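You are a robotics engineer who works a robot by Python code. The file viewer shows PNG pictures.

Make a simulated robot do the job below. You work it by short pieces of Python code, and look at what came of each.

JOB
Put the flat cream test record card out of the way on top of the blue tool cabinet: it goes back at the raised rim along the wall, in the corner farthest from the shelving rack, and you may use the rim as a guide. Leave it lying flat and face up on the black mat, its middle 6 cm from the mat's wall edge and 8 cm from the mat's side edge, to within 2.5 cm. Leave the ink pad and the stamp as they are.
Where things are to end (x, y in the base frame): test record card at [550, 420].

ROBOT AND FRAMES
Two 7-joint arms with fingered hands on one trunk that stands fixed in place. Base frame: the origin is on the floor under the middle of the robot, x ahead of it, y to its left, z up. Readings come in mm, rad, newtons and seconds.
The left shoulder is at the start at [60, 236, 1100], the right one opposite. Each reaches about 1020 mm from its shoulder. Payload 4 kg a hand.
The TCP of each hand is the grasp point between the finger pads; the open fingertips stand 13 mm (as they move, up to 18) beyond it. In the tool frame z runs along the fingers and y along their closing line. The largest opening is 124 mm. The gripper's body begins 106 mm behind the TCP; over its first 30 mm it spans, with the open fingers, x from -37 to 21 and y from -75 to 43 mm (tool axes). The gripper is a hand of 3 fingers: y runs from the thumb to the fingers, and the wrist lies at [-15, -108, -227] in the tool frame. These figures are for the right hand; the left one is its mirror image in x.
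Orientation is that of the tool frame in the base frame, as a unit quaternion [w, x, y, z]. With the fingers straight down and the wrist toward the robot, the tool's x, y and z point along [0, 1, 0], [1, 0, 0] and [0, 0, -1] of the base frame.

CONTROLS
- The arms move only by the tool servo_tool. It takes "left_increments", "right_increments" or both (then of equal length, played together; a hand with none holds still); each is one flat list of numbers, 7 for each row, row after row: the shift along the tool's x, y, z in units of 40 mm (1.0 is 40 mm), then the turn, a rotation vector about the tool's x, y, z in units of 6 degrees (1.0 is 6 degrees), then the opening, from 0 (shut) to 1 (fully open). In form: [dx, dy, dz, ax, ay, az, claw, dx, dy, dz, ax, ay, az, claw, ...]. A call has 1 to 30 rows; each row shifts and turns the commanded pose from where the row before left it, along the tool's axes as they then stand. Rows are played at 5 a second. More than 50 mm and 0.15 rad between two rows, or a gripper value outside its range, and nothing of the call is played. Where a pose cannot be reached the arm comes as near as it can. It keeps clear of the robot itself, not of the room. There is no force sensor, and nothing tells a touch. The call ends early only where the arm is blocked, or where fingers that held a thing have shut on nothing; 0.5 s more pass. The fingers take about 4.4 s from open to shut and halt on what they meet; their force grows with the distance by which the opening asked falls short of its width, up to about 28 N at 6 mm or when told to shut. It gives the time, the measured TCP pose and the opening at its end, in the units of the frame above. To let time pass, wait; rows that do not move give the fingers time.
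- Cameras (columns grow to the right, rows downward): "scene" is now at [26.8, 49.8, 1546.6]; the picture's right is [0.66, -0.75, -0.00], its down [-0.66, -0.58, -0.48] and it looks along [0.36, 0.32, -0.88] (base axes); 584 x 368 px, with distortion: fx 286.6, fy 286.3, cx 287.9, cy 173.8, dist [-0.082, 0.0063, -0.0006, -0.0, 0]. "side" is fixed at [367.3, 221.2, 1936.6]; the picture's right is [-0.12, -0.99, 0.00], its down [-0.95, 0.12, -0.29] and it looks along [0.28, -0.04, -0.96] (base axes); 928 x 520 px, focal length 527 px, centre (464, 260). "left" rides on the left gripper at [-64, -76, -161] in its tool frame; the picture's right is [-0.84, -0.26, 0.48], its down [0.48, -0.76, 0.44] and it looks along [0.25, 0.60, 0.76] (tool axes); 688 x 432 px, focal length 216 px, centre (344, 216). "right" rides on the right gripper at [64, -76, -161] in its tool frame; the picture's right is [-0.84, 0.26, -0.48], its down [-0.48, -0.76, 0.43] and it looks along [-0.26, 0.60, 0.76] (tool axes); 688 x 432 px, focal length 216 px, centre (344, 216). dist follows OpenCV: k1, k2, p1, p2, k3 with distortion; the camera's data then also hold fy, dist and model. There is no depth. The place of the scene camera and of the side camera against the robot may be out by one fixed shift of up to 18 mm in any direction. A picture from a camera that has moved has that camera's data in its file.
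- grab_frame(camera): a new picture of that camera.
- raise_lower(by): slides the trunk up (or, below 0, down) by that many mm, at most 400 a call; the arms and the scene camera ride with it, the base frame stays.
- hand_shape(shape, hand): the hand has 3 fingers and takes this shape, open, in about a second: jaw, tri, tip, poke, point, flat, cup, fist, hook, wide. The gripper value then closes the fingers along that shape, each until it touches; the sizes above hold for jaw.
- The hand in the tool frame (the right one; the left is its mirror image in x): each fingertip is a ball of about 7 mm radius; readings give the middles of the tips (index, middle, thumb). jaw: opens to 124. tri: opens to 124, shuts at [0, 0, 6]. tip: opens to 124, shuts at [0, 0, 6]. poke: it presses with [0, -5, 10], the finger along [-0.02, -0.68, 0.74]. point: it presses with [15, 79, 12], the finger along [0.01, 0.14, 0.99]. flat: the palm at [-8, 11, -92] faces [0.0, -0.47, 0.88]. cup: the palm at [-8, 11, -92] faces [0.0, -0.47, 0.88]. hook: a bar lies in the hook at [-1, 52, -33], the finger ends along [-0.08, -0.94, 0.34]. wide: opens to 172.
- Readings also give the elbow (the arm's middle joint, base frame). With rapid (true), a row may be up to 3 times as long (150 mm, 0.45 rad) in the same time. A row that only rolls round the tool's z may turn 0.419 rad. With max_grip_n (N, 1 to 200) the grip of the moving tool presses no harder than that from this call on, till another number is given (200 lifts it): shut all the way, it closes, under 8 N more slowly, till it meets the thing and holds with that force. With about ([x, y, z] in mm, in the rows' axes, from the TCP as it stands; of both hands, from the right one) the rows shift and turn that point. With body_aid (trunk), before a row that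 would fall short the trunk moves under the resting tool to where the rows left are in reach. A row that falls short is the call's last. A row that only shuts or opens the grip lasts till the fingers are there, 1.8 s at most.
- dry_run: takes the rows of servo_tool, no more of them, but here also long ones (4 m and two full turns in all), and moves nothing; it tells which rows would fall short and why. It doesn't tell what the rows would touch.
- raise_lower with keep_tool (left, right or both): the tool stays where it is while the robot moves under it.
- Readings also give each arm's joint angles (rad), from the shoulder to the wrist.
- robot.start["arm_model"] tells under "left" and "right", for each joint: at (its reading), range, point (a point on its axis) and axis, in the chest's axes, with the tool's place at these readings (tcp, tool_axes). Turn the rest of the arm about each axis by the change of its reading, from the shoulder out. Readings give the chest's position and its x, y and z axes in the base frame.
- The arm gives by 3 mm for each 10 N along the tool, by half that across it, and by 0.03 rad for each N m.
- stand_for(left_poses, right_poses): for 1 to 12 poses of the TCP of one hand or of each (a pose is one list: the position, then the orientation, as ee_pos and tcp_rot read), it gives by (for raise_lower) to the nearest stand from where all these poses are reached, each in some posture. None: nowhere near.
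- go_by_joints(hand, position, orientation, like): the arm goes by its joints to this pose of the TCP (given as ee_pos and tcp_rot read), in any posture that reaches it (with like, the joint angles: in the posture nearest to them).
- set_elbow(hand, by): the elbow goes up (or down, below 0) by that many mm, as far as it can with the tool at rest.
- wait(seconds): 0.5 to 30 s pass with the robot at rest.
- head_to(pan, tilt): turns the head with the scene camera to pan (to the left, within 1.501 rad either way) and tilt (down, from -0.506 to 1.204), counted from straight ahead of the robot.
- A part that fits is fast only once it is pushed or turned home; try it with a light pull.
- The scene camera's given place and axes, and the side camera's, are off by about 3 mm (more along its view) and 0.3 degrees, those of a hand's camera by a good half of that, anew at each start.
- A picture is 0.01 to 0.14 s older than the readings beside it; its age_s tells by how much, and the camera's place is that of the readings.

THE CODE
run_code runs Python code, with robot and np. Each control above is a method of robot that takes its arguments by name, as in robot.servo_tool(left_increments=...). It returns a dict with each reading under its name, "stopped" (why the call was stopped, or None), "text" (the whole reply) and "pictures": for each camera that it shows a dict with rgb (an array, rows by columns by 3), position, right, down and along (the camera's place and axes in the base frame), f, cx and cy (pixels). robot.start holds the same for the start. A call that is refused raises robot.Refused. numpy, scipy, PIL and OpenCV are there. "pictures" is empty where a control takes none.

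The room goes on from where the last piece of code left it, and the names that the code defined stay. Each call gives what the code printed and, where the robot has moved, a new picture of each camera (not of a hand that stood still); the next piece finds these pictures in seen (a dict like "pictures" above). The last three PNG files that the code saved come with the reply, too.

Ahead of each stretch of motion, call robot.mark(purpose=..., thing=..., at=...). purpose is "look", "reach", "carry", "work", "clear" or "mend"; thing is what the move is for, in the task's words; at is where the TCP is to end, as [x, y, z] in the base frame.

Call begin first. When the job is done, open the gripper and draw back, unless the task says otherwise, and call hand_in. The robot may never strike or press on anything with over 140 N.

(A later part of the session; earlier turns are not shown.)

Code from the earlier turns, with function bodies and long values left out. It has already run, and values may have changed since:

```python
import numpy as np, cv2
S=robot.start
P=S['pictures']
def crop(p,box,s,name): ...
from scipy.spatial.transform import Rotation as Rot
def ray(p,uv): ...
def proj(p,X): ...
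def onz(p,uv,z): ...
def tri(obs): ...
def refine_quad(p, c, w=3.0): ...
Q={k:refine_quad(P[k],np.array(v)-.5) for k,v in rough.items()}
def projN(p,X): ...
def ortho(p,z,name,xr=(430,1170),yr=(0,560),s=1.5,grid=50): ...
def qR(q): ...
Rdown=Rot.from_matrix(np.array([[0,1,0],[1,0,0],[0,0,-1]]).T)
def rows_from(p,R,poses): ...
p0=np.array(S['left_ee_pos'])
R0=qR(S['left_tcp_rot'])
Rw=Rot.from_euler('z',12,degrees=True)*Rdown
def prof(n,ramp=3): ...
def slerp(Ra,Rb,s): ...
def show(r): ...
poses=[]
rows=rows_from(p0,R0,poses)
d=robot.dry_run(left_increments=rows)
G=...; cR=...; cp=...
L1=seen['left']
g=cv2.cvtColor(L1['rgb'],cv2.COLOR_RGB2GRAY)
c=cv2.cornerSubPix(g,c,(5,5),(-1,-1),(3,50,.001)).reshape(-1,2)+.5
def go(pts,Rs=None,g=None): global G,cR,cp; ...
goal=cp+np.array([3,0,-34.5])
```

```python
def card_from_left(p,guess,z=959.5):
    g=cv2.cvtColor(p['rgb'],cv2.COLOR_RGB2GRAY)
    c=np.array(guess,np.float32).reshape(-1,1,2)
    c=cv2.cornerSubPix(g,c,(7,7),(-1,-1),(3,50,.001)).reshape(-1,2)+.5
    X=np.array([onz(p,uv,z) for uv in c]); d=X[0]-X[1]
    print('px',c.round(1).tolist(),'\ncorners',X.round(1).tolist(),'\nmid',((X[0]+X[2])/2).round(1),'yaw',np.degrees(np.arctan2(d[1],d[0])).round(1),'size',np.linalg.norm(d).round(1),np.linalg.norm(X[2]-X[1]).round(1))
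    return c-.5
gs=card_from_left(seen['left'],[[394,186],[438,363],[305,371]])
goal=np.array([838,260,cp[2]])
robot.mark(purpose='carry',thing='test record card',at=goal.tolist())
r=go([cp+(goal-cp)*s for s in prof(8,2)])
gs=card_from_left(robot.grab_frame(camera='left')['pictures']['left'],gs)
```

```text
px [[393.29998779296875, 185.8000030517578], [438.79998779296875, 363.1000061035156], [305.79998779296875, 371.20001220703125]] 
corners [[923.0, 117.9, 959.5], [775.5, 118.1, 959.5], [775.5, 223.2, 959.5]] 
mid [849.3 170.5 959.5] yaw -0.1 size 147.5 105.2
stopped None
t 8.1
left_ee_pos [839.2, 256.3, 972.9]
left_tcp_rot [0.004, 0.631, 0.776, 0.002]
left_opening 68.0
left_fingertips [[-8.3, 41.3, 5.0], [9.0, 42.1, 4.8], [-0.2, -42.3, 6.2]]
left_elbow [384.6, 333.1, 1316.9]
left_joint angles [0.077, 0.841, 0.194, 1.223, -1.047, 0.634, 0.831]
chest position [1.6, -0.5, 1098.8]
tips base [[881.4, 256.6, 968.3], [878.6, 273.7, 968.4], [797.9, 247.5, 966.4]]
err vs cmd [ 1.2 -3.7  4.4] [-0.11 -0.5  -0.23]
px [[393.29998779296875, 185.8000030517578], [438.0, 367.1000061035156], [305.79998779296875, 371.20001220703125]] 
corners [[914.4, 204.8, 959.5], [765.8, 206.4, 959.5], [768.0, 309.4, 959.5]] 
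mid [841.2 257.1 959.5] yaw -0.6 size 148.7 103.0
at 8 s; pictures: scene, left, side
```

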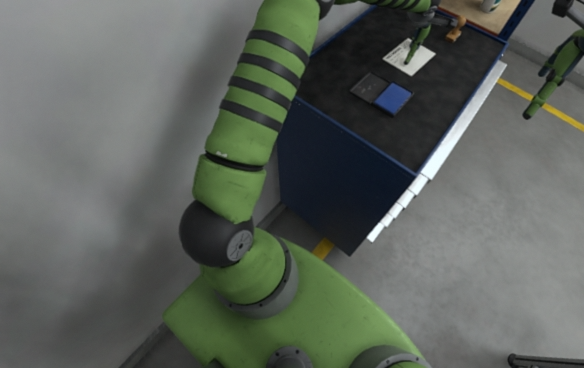

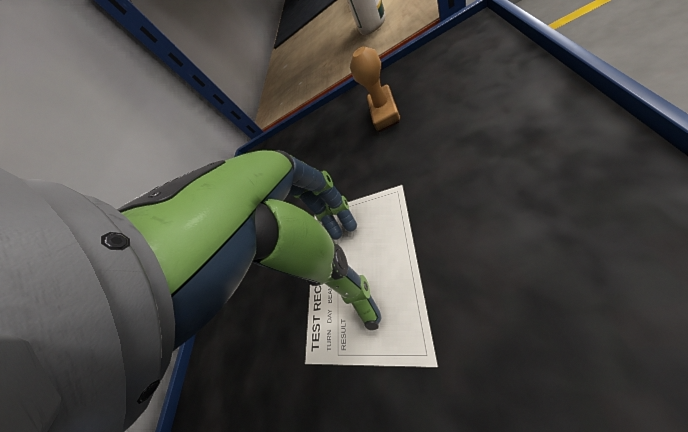

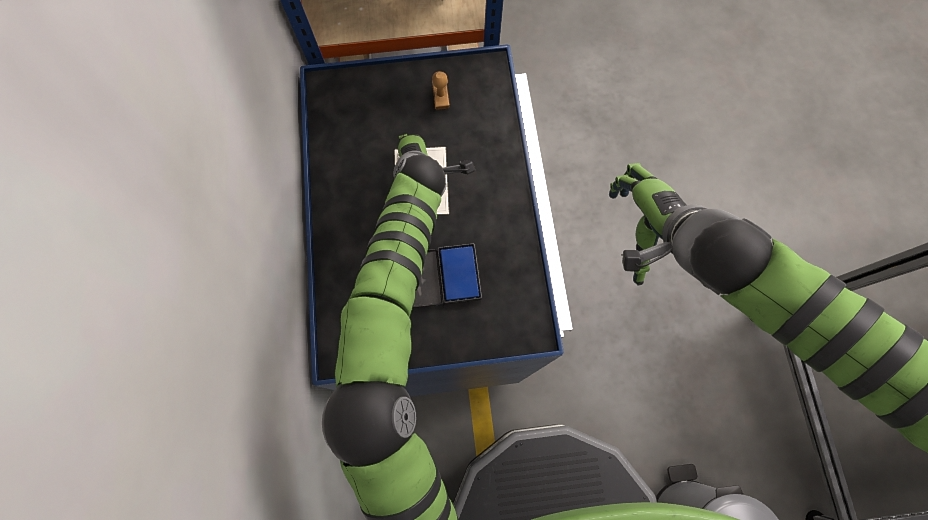

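```python
gs=card_from_left(seen['left'],[[402,185],[437,367],[305,363]])
M=S['arm_model']['left']
def fk(q):
    R=np.eye(3);t=np.zeros(3);pts=[];ax=[]
    for i in range(7):
        a=np.array(M['axis'][i]);p=np.array(M['point'][i])
        pts.append(R@p+t);ax.append(R@a)
        Ri=Rot.from_rotvec(a/np.linalg.norm(a)*(q[i]-M['at'][i])).as_matrix()
        t=t+R@(p-Ri@p);R=R@Ri
    ch=np.array([1.6,0,1099])
    return R@np.array(M['tcp'])+t+ch,Rot.from_matrix(R@np.array(M['tool_axes']).T),np.array(pts)+ch,np.array(ax)
def ik(q,p,R):
    q=np.array(q,float)
    for _ in range(15):
        x,Rx,pts,ax=fk(q)
        J=np.vstack([np.cross(ax,x-pts).T/1000,ax.T]); e=np.r_[(p-x)/1000,(R*Rx.inv()).as_rotvec()]
        q+=np.linalg.pinv(J)@e
    return q
def sim(q,way,n=15):
    for p,R in way:
        x,Rx,_,_=fk(q)
        for s in np.linspace(0,1,n+1)[1:]: q=ik(q,x+(np.array(p)-x)*s,slerp(Rx,R,s))
        print(p,q.round(2),'elbow',fk(q)[2][3].round(),'wrist',fk(q)[2][5].round())
    return q
print(fk(r['left_joint angles'])[0],fk(r['left_joint angles'])[2].round())
sim(S['left_joint angles'],[([845,170,1003],Rw),([848,170,970],Rw),([838,258,970],Rw)])
sim(r['left_joint angles'],[([810,400,970],Rw),([750,415,970],Rw),([650,418,970],Rw),([550,420,970],Rw)])
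crop(seen['side'],(260,100,560,520),3,'a.png')
```

```text
px [[402.1000061035156, 184.6999969482422], [438.0, 367.1000061035156], [305.1000061035156, 364.0]] 
corners [[911.7, 196.4, 959.5], [765.8, 206.4, 959.5], [772.9, 310.4, 959.5]] 
mid [842.3 253.4 959.5] yaw -3.9 size 146.3 104.2
[838.37357589 255.72428051 975.7692564 ] [[  61.  176.  938.]
 [  60.  235. 1100.]
 [ 149.  268. 1172.]
 [ 382.  332. 1316.]
 [ 505.  316. 1300.]
 [ 728.  249. 1201.]
 [ 769.  258. 1146.]]
[845, 170, 1003] [-0.01  0.91  0.29  1.13 -1.12  0.8   0.92] elbow [ 396.  294. 1308.] wrist [ 737.  162. 1230.]
[848, 170, 970] [-0.01  0.94  0.27  1.14 -1.15  0.75  0.96] elbow [ 404.  292. 1296.] wrist [ 740.  162. 1197.]
[838, 258, 970] [ 0.13  0.86  0.29  1.22 -1.13  0.68  0.86] elbow [ 385.  344. 1306.] wrist [ 730.  250. 1197.]
[810, 400, 970] [ 0.34  0.76  0.28  1.26 -0.95  0.57  0.56] elbow [ 348.  409. 1315.] wrist [ 702.  392. 1197.]
[750, 415, 970] [ 0.38  0.61  0.23  1.51 -0.99  0.45  0.64] elbow [ 304.  421. 1356.] wrist [ 642.  407. 1197.]
[650, 418, 970] [ 0.36  0.39  0.11  1.87 -1.13  0.29  0.83] elbow [ 236.  413. 1411.] wrist [ 542.  410. 1197.]
[550, 420, 970] [ 0.3   0.18 -0.04  2.16 -1.41  0.17  1.1 ] elbow [ 166.  399. 1448.] wrist [ 442.  412. 1197.]
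at 8 s; pictures: a.png
```

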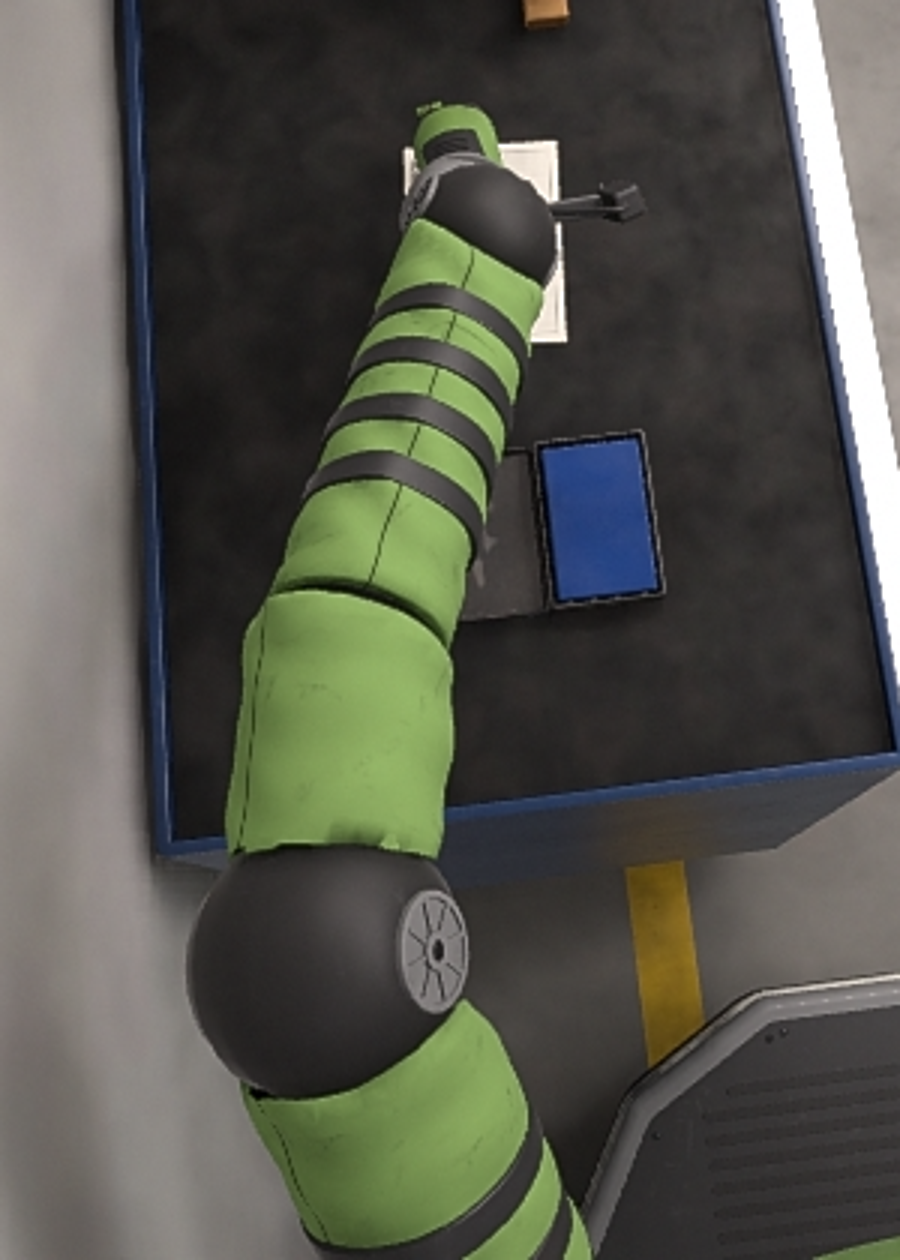

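```python
ortho(P['side'],0,'a.png',xr=(50,500),yr=(380,600),s=2)
ortho(P['left'],0,'b.png',xr=(50,500),yr=(380,600),s=2)
ortho(P['scene'],0,'c.png',xr=(-300,600),yr=(380,640),s=1.2)
q=r['left_joint angles']
for w in ([820,360,970],[780,405,970],[720,414,970],[650,416,970],[550,418,970]):
    q=sim(q,[(w,Rot.from_euler('z',4,degrees=True)*Rw)]); print(fk(q)[2][3:,1].round())
```

```text
[820, 360, 970] [ 0.22  0.78  0.2   1.26 -1.01  0.6   0.75] elbow [ 361.  379. 1319.] wrist [ 712.  345. 1197.]
[379. 380. 345. 356.]
[780, 405, 970] [ 0.31  0.68  0.2   1.4  -1.01  0.52  0.73] elbow [ 329.  405. 1342.] wrist [ 672.  390. 1197.]
[405. 413. 390. 401.]
[720, 414, 970] [ 0.31  0.54  0.13  1.63 -1.07  0.41  0.83] elbow [ 287.  409. 1379.] wrist [ 612.  399. 1197.]
[409. 417. 399. 410.]
[650, 416, 970] [ 0.28  0.39  0.04  1.87 -1.21  0.31  0.98] elbow [ 239.  403. 1415.] wrist [ 542.  401. 1197.]
[403. 413. 401. 412.]
[550, 418, 970] [ 0.24  0.19 -0.08  2.17 -1.53  0.22  1.29] elbow [ 168.  394. 1450.] wrist [ 442.  403. 1197.]
[394. 409. 403. 414.]
at 8 s; pictures: a.png, b.png, c.png
```

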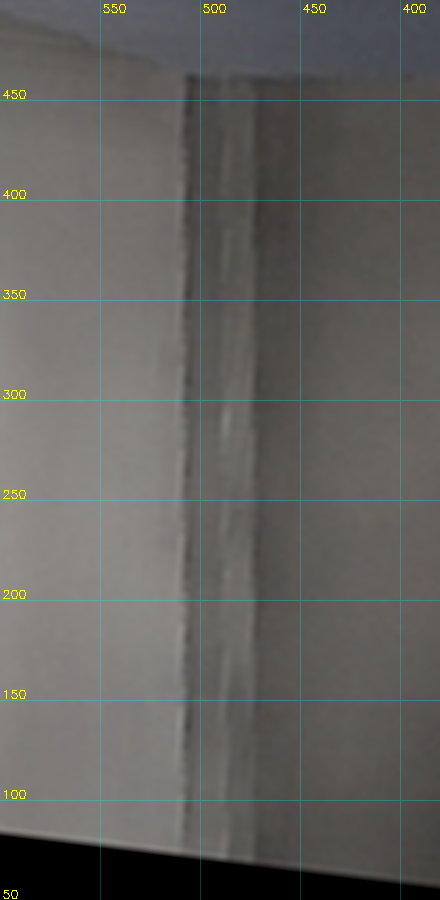

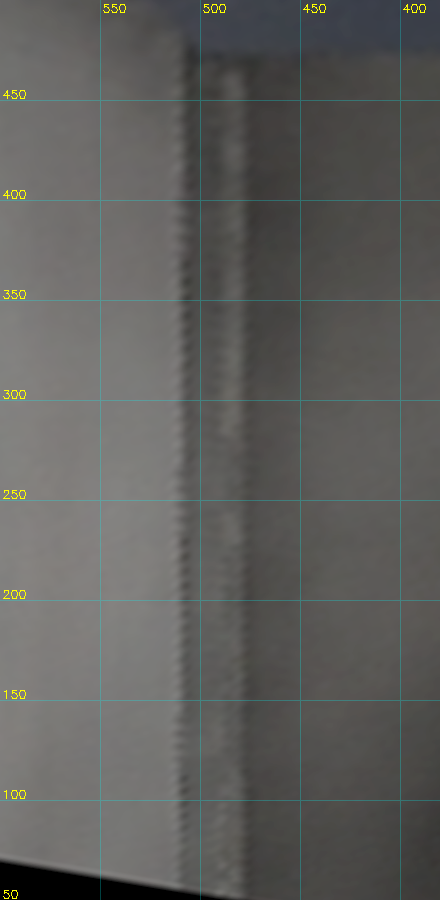

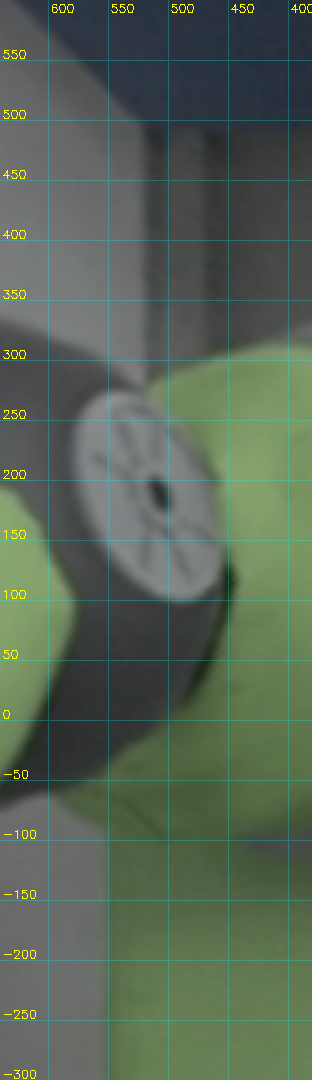

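```python
def bez(ctrl,ss):
    ctrl=np.array(ctrl,float);t=np.linspace(0,1,400)[:,None]
    B=(1-t)**2*ctrl[0]+2*t*(1-t)*ctrl[1]+t*t*ctrl[2]
    L=np.r_[0,np.cumsum(np.linalg.norm(np.diff(B,axis=0),axis=1))];L/=L[-1]
    return np.array([[np.interp(s,L,B[:,k]) for k in range(B.shape[1])] for s in ss])
ss=prof(12,2)
xy=bez([cp[:2],[822,400],[765,411]],ss)
pts=[];Rs=[]
for i,s in enumerate(ss):
    a=min(1,(i+1)/2)
    pts.append([*xy[i],cp[2]-1.2*a]); Rs.append(Rot.from_euler('z',4*s,degrees=True)*cR*Rot.from_euler('x',2*a,degrees=True))
robot.mark(purpose='carry',thing='test record card',at=[float(v) for v in pts[-1]])
r=go(pts,Rs)
```

```text
stopped None
t 11.0
left_ee_pos [767.8, 409.1, 974.1]
left_tcp_rot [-0.001, 0.603, 0.798, -0.01]
left_opening 67.9
left_fingertips [[-8.3, 41.3, 5.0], [9.3, 41.3, 4.6], [-0.2, -42.3, 6.2]]
left_elbow [318.8, 416.6, 1346.9]
left_joint angles [0.349, 0.646, 0.241, 1.435, -0.997, 0.532, 0.703]
chest position [1.5, 0.0, 1098.9]
tips base [[809.7, 412.3, 968.5], [804.9, 429.3, 968.7], [727.1, 397.3, 968.6]]
err vs cmd [ 2.8 -1.9  6.8] [-0.3  -1.14 -0.14]
at 11 s; pictures: scene, left, side
```

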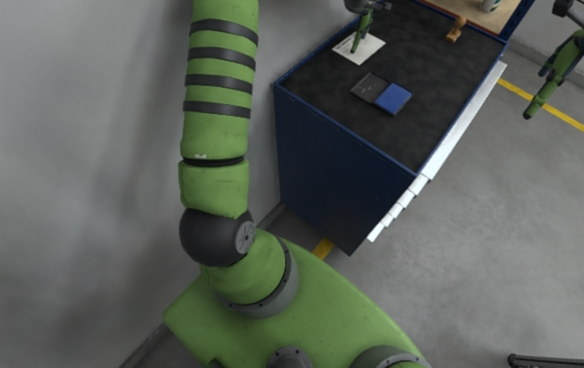

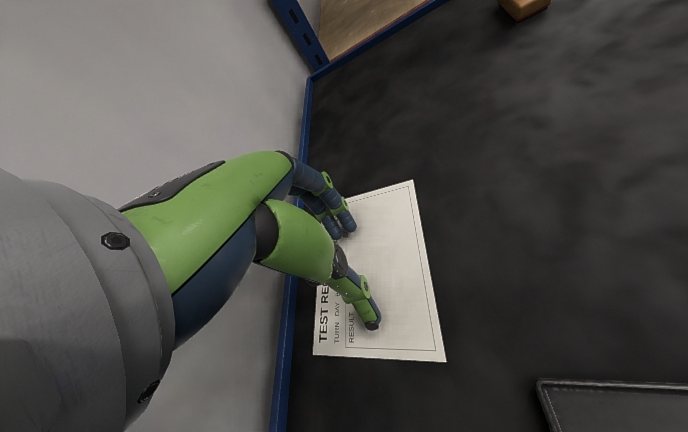

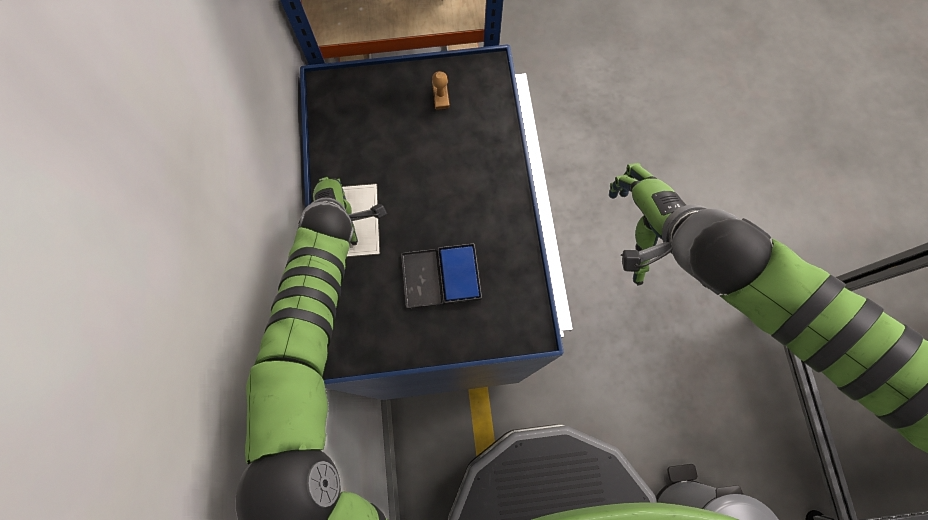

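```python
for z in (959.5,961): gs=card_from_left(seen['left'],[[413,179],[446,362],[313,354]],z)
ortho(seen['left'],960,'a.png',xr=(640,950),yr=(280,520),s=3,grid=20)
ortho(seen['side'],961,'b.png',xr=(440,900),yr=(130,520),s=2,grid=50)
q=r['left_joint angles']
for w in ([720,414,970],[650,418,970],[550,422,970]):
    q=sim(q,[(w,cR)]); print(fk(q)[2][3:,1].round())
```

```text
px [[412.8999938964844, 179.1999969482422], [446.79998779296875, 362.20001220703125], [312.79998779296875, 355.0]] 
corners [[845.2, 345.5, 959.5], [698.5, 351.0, 959.5], [702.4, 455.2, 959.5]] 
mid [773.8 400.3 959.5] yaw -2.1 size 146.8 104.3
px [[412.8999938964844, 179.1999969482422], [446.79998779296875, 362.20001220703125], [312.79998779296875, 355.0]] 
corners [[844.1, 345.3, 961.0], [698.7, 350.8, 961.0], [702.4, 454.1, 961.0]] 
mid [773.3 399.7 961. ] yaw -2.1 size 145.6 103.4
[720, 414, 970] [ 0.36  0.55  0.2   1.6  -1.03  0.48  0.77] elbow [ 289.  417. 1372.] wrist [ 620.  401. 1200.]
[417. 424. 401. 412.]
[650, 418, 970] [ 0.36  0.4   0.13  1.84 -1.12  0.37  0.88] elbow [ 240.  413. 1409.] wrist [ 550.  405. 1200.]
[413. 422. 405. 416.]
[550, 422, 970] [ 0.35  0.19  0.03  2.14 -1.32  0.25  1.07] elbow [ 169.  402. 1446.] wrist [ 450.  409. 1200.]
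[402. 416. 409. 420.]
at 11 s; pictures: a.png, b.png
```

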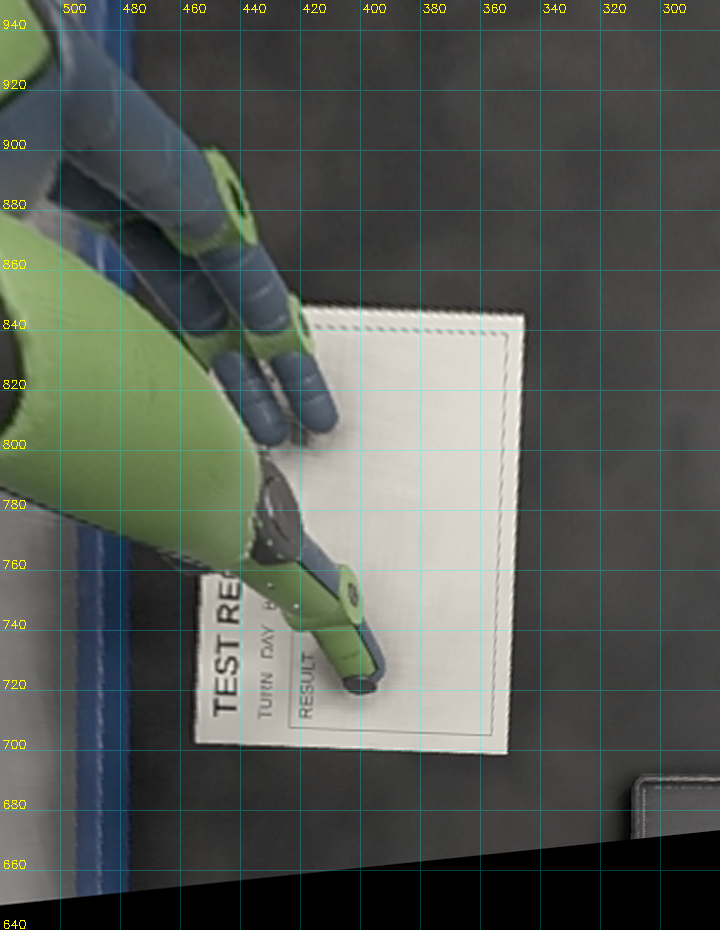

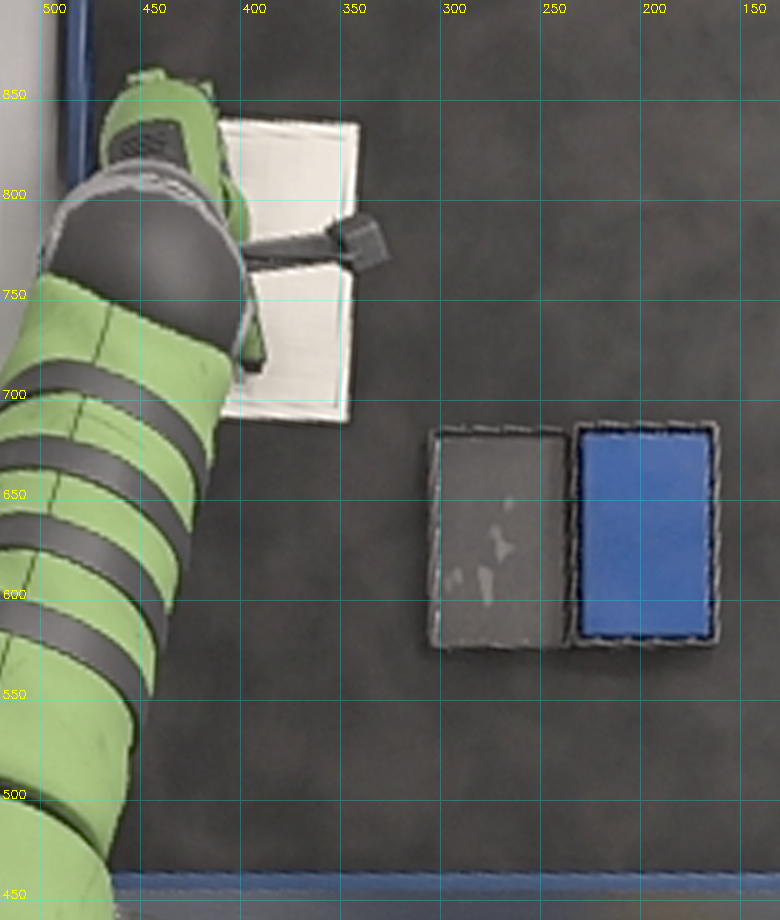

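```python
ss=prof(15,3)
xy=bez([cp[:2],[690,427],[539,428]],ss)
pts=[];Rs=[]
for i,s in enumerate(ss):
    a=min(1,(i+1)/3)
    pts.append([*xy[i],cp[2]+0.3*a]); Rs.append(Rot.from_euler('z',2*min(1,s*1.6),degrees=True)*cR*Rot.from_euler('x',-1.8*a,degrees=True))
d=robot.dry_run(left_increments=rows_from(cp,cR,[(p,R,G) for p,R in zip(pts,Rs)]));print(d['text'])
if 'every row is in reach' in d['text']:
    robot.mark(purpose='carry',thing='test record card',at=[float(v) for v in pts[-1]])
    r=go(pts,Rs)
```

```text
every row is in reach
left fingertips at the last pose, as now bent (base frame): [[581.0, 431.0, 962.0], [576.0, 447.0, 962.0], [500.0, 413.0, 962.0]]
stopped None
t 14.6
left_ee_pos [541.5, 426.4, 971.5]
left_tcp_rot [0.001, 0.589, 0.808, 0.001]
left_opening 68.1
left_fingertips [[-6.9, 38.3, 3.8], [9.2, 41.4, 3.8], [0.6, -43.5, 6.4]]
left_elbow [158.0, 393.1, 1453.0]
left_joint angles [0.237, 0.159, -0.099, 2.192, -1.553, 0.222, 1.326]
chest position [1.6, 0.9, 1099.5]
tips base [[580.1, 431.6, 967.8], [578.1, 447.8, 967.8], [499.9, 413.7, 965.0]]
err vs cmd [ 2.5 -1.6  3.9] [ 0.09 -0.35 -0.18]
at 15 s; pictures: scene, left, side
```

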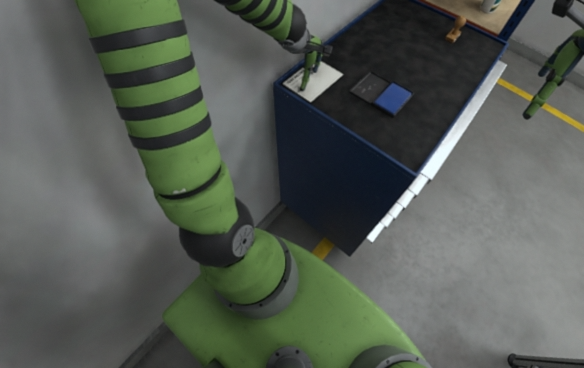

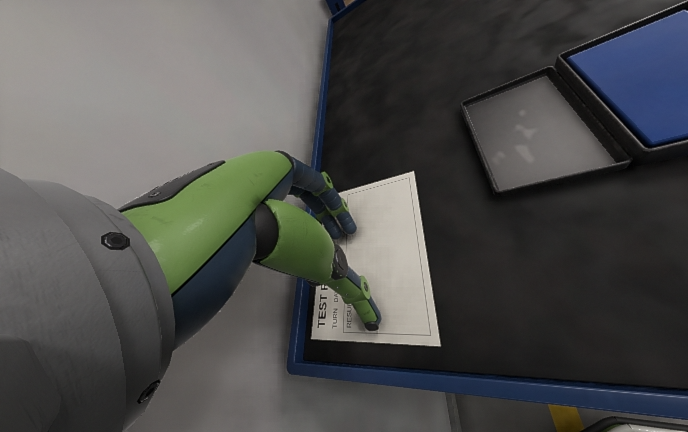

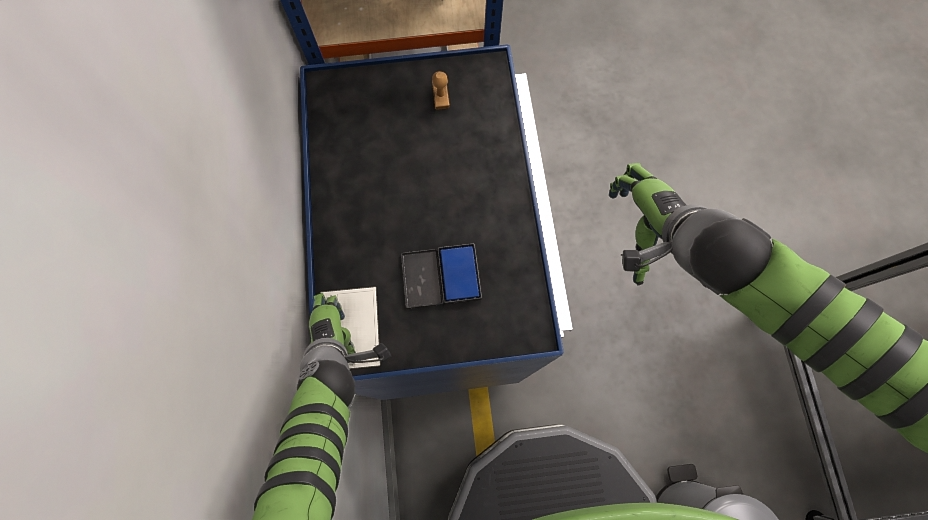

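```python
gs=card_from_left(seen['left'],[[414,171],[440,346],[311,339]],959)
ortho(seen['left'],959,'a.png',xr=(430,720),yr=(280,520),s=3,grid=20)
ortho(seen['side'],961,'b.png',xr=(430,720),yr=(280,520),s=3,grid=20)
```

```text
px [[413.8999938964844, 170.89999389648438], [441.0, 346.3999938964844], [310.8999938964844, 339.1000061035156]] 
corners [[630.8, 362.7, 959.0], [484.4, 366.5, 959.0], [487.2, 470.7, 959.0]] 
mid [559.  416.7 959. ] yaw -1.5 size 146.5 104.2
at 15 s; pictures: a.png, b.png
```

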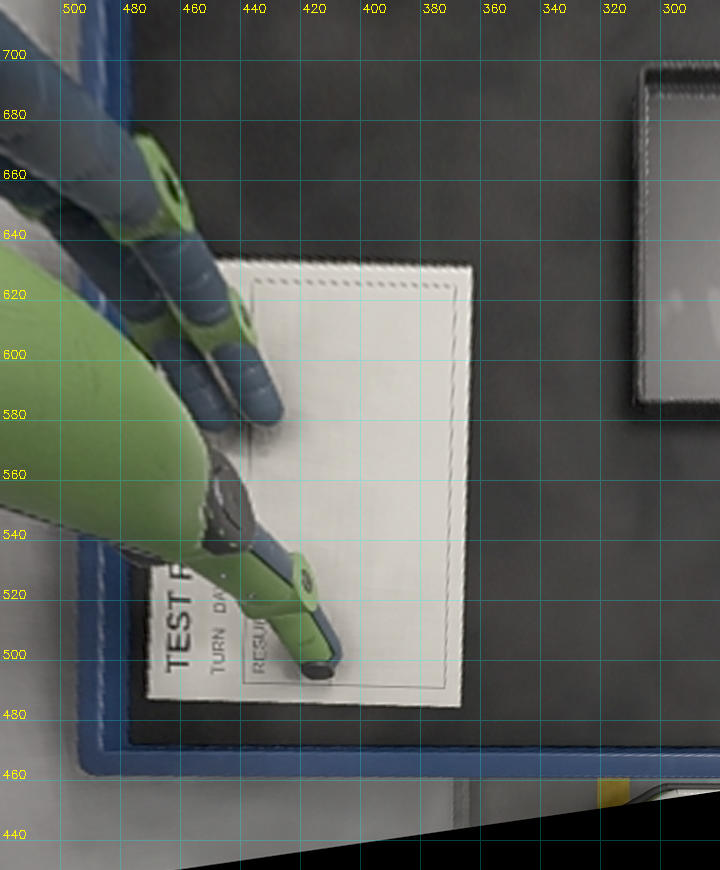

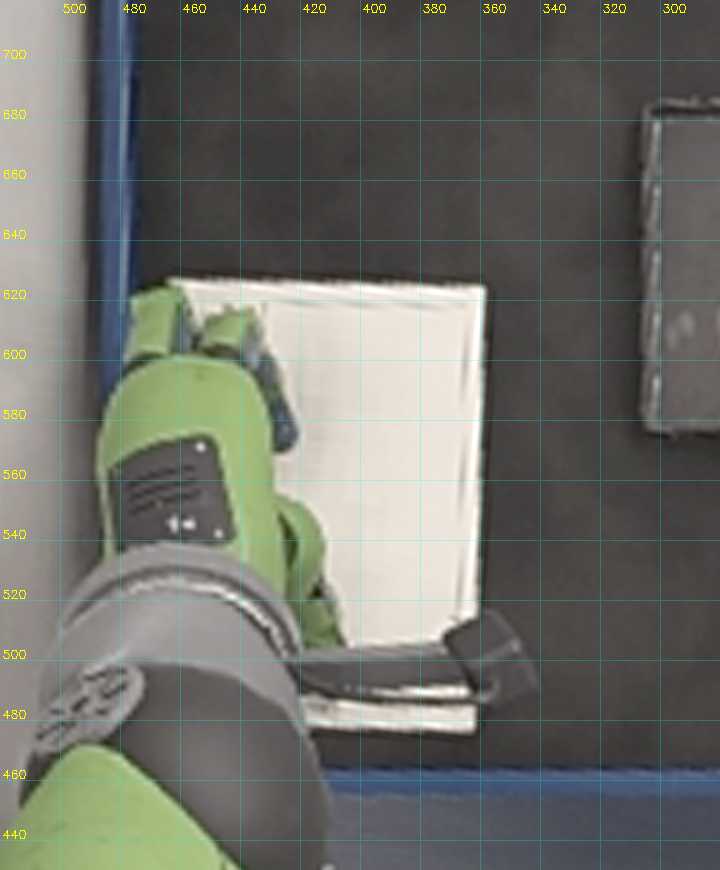

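```python
off=[(0,0,5),(0,0,16),(-1,-1,36),(-6,-6,62),(-17,-15,88),(-33,-27,112),(-53,-40,132),(-73,-52,147),(-88,-60,156),(-95,-64,160)]
pts=[cp+np.array(o) for o in off]; g=[.55,.55,.55,.62,.7,.78,.86,.94,1,1]
q=sim(r['left_joint angles'],[(pts[3],cR),(pts[6],cR),(pts[-1],cR)])
d=robot.dry_run(left_increments=rows_from(cp,cR,[(p,cR,a) for p,a in zip(pts,g)]));print(d['text'])
if 'every row is in reach' in d['text']:
    robot.mark(purpose='clear',thing='test record card',at=[float(v) for v in pts[-1]])
    r=go(pts,None,g)
```

```text
[ 533.   422.  1029.6] [ 0.26  0.05 -0.02  2.16 -1.06  0.32  0.85] elbow [ 117.  385. 1465.] wrist [ 427.  403. 1257.]
[ 486.   388.  1099.6] [ 0.19 -0.16  0.03  2.22 -0.84  0.49  0.69] elbow [  38.  366. 1476.] wrist [ 380.  369. 1327.]
[ 444.   364.  1127.6] [ 0.14 -0.29  0.07  2.28 -0.78  0.59  0.67] elbow [ -17.  356. 1472.] wrist [ 338.  345. 1355.]
every row is in reach
left fingertips at the last pose, as now bent (base frame): [[483.0, 367.0, 1123.0], [481.0, 383.0, 1123.0], [404.0, 349.0, 1122.0]]
stopped None
t 17.6
left_ee_pos [445.9, 362.9, 1127.2]
left_tcp_rot [-0.003, 0.588, 0.809, -0.002]
left_opening 118.4
left_fingertips [[-8.0, 68.8, 5.1], [8.9, 68.6, 4.2], [0.4, -69.4, 2.0]]
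left_elbow [-15.9, 348.7, 1476.4]
left_joint angles [0.197, -0.293, 0.122, 2.279, -0.757, 0.579, 0.654]
chest position [1.4, 1.0, 1099.7]
tips base [[513.8, 376.5, 1121.6], [508.4, 392.5, 1122.6], [379.8, 341.9, 1125.7]]
err vs cmd [ 1.9 -1.1 -0.4] [ 0.08  0.22 -0.02]
at 18 s; pictures: scene, left, side
```

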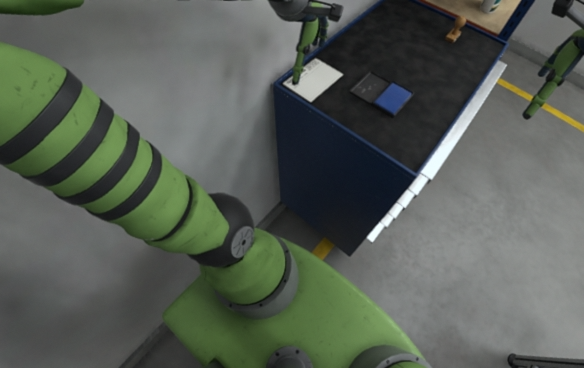

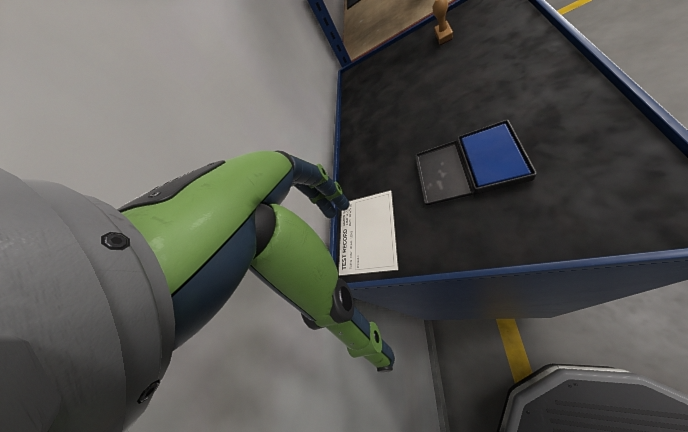

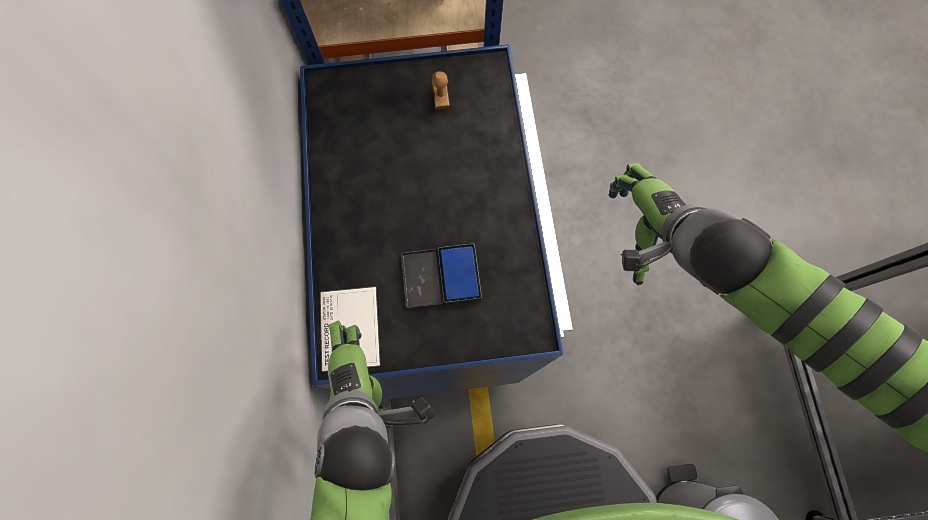

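```python
card_from_left(seen['left'],[[391,190],[397,269],[339,275]],960)
card_from_left(seen['side'],[[375,287],[379,365],[322,371]],961)
ortho(seen['side'],961,'a.png')
```

```text
px [[391.0, 190.1999969482422], [398.29998779296875, 270.0], [339.0, 275.29998779296875]] 
corners [[631.9, 362.9, 960.0], [483.3, 365.7, 960.0], [486.5, 470.7, 960.0]] 
mid [559.2 416.8 960. ] yaw -1.1 size 148.6 105.0
px [[376.0, 286.79998779296875], [380.0, 365.5], [323.29998779296875, 371.1000061035156]] 
corners [[624.6, 358.3, 961.0], [476.4, 362.1, 961.0], [479.0, 465.1, 961.0]] 
mid [551.8 411.7 961. ] yaw -1.4 size 148.2 103.1
at 18 s; pictures: a.png
```

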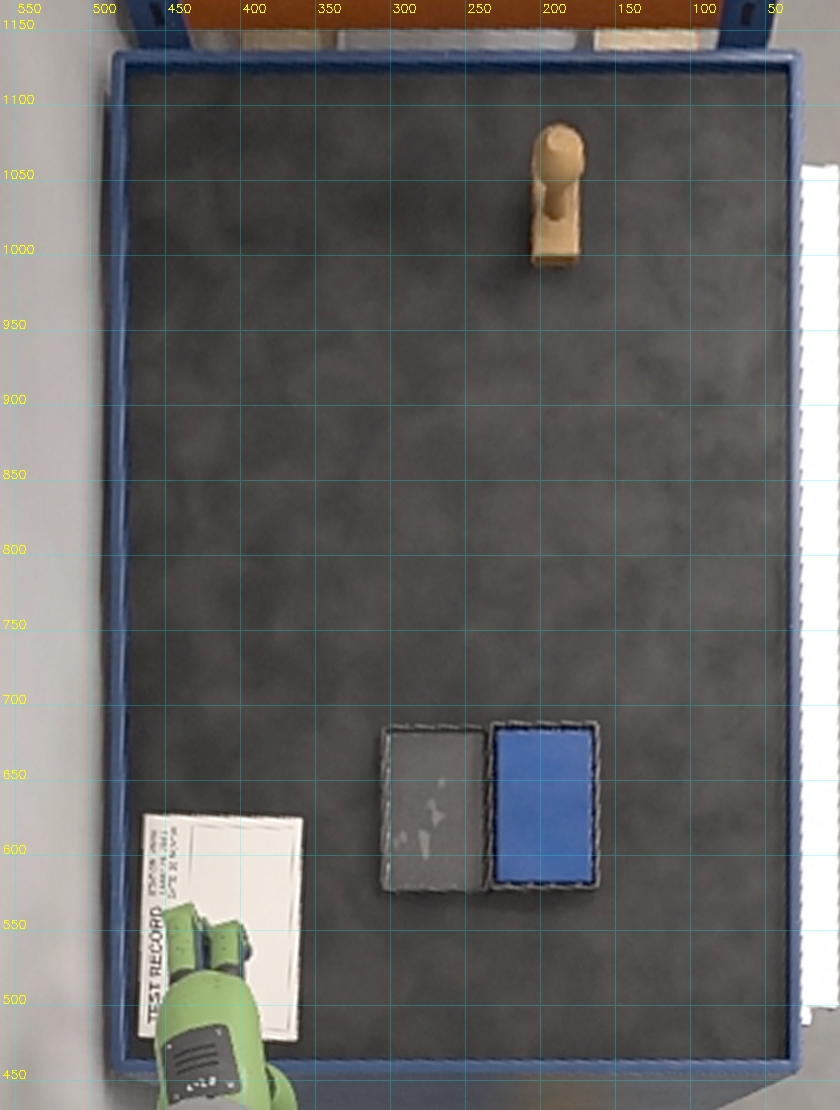

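Request:
hand_in()

```text
Handed in.
```

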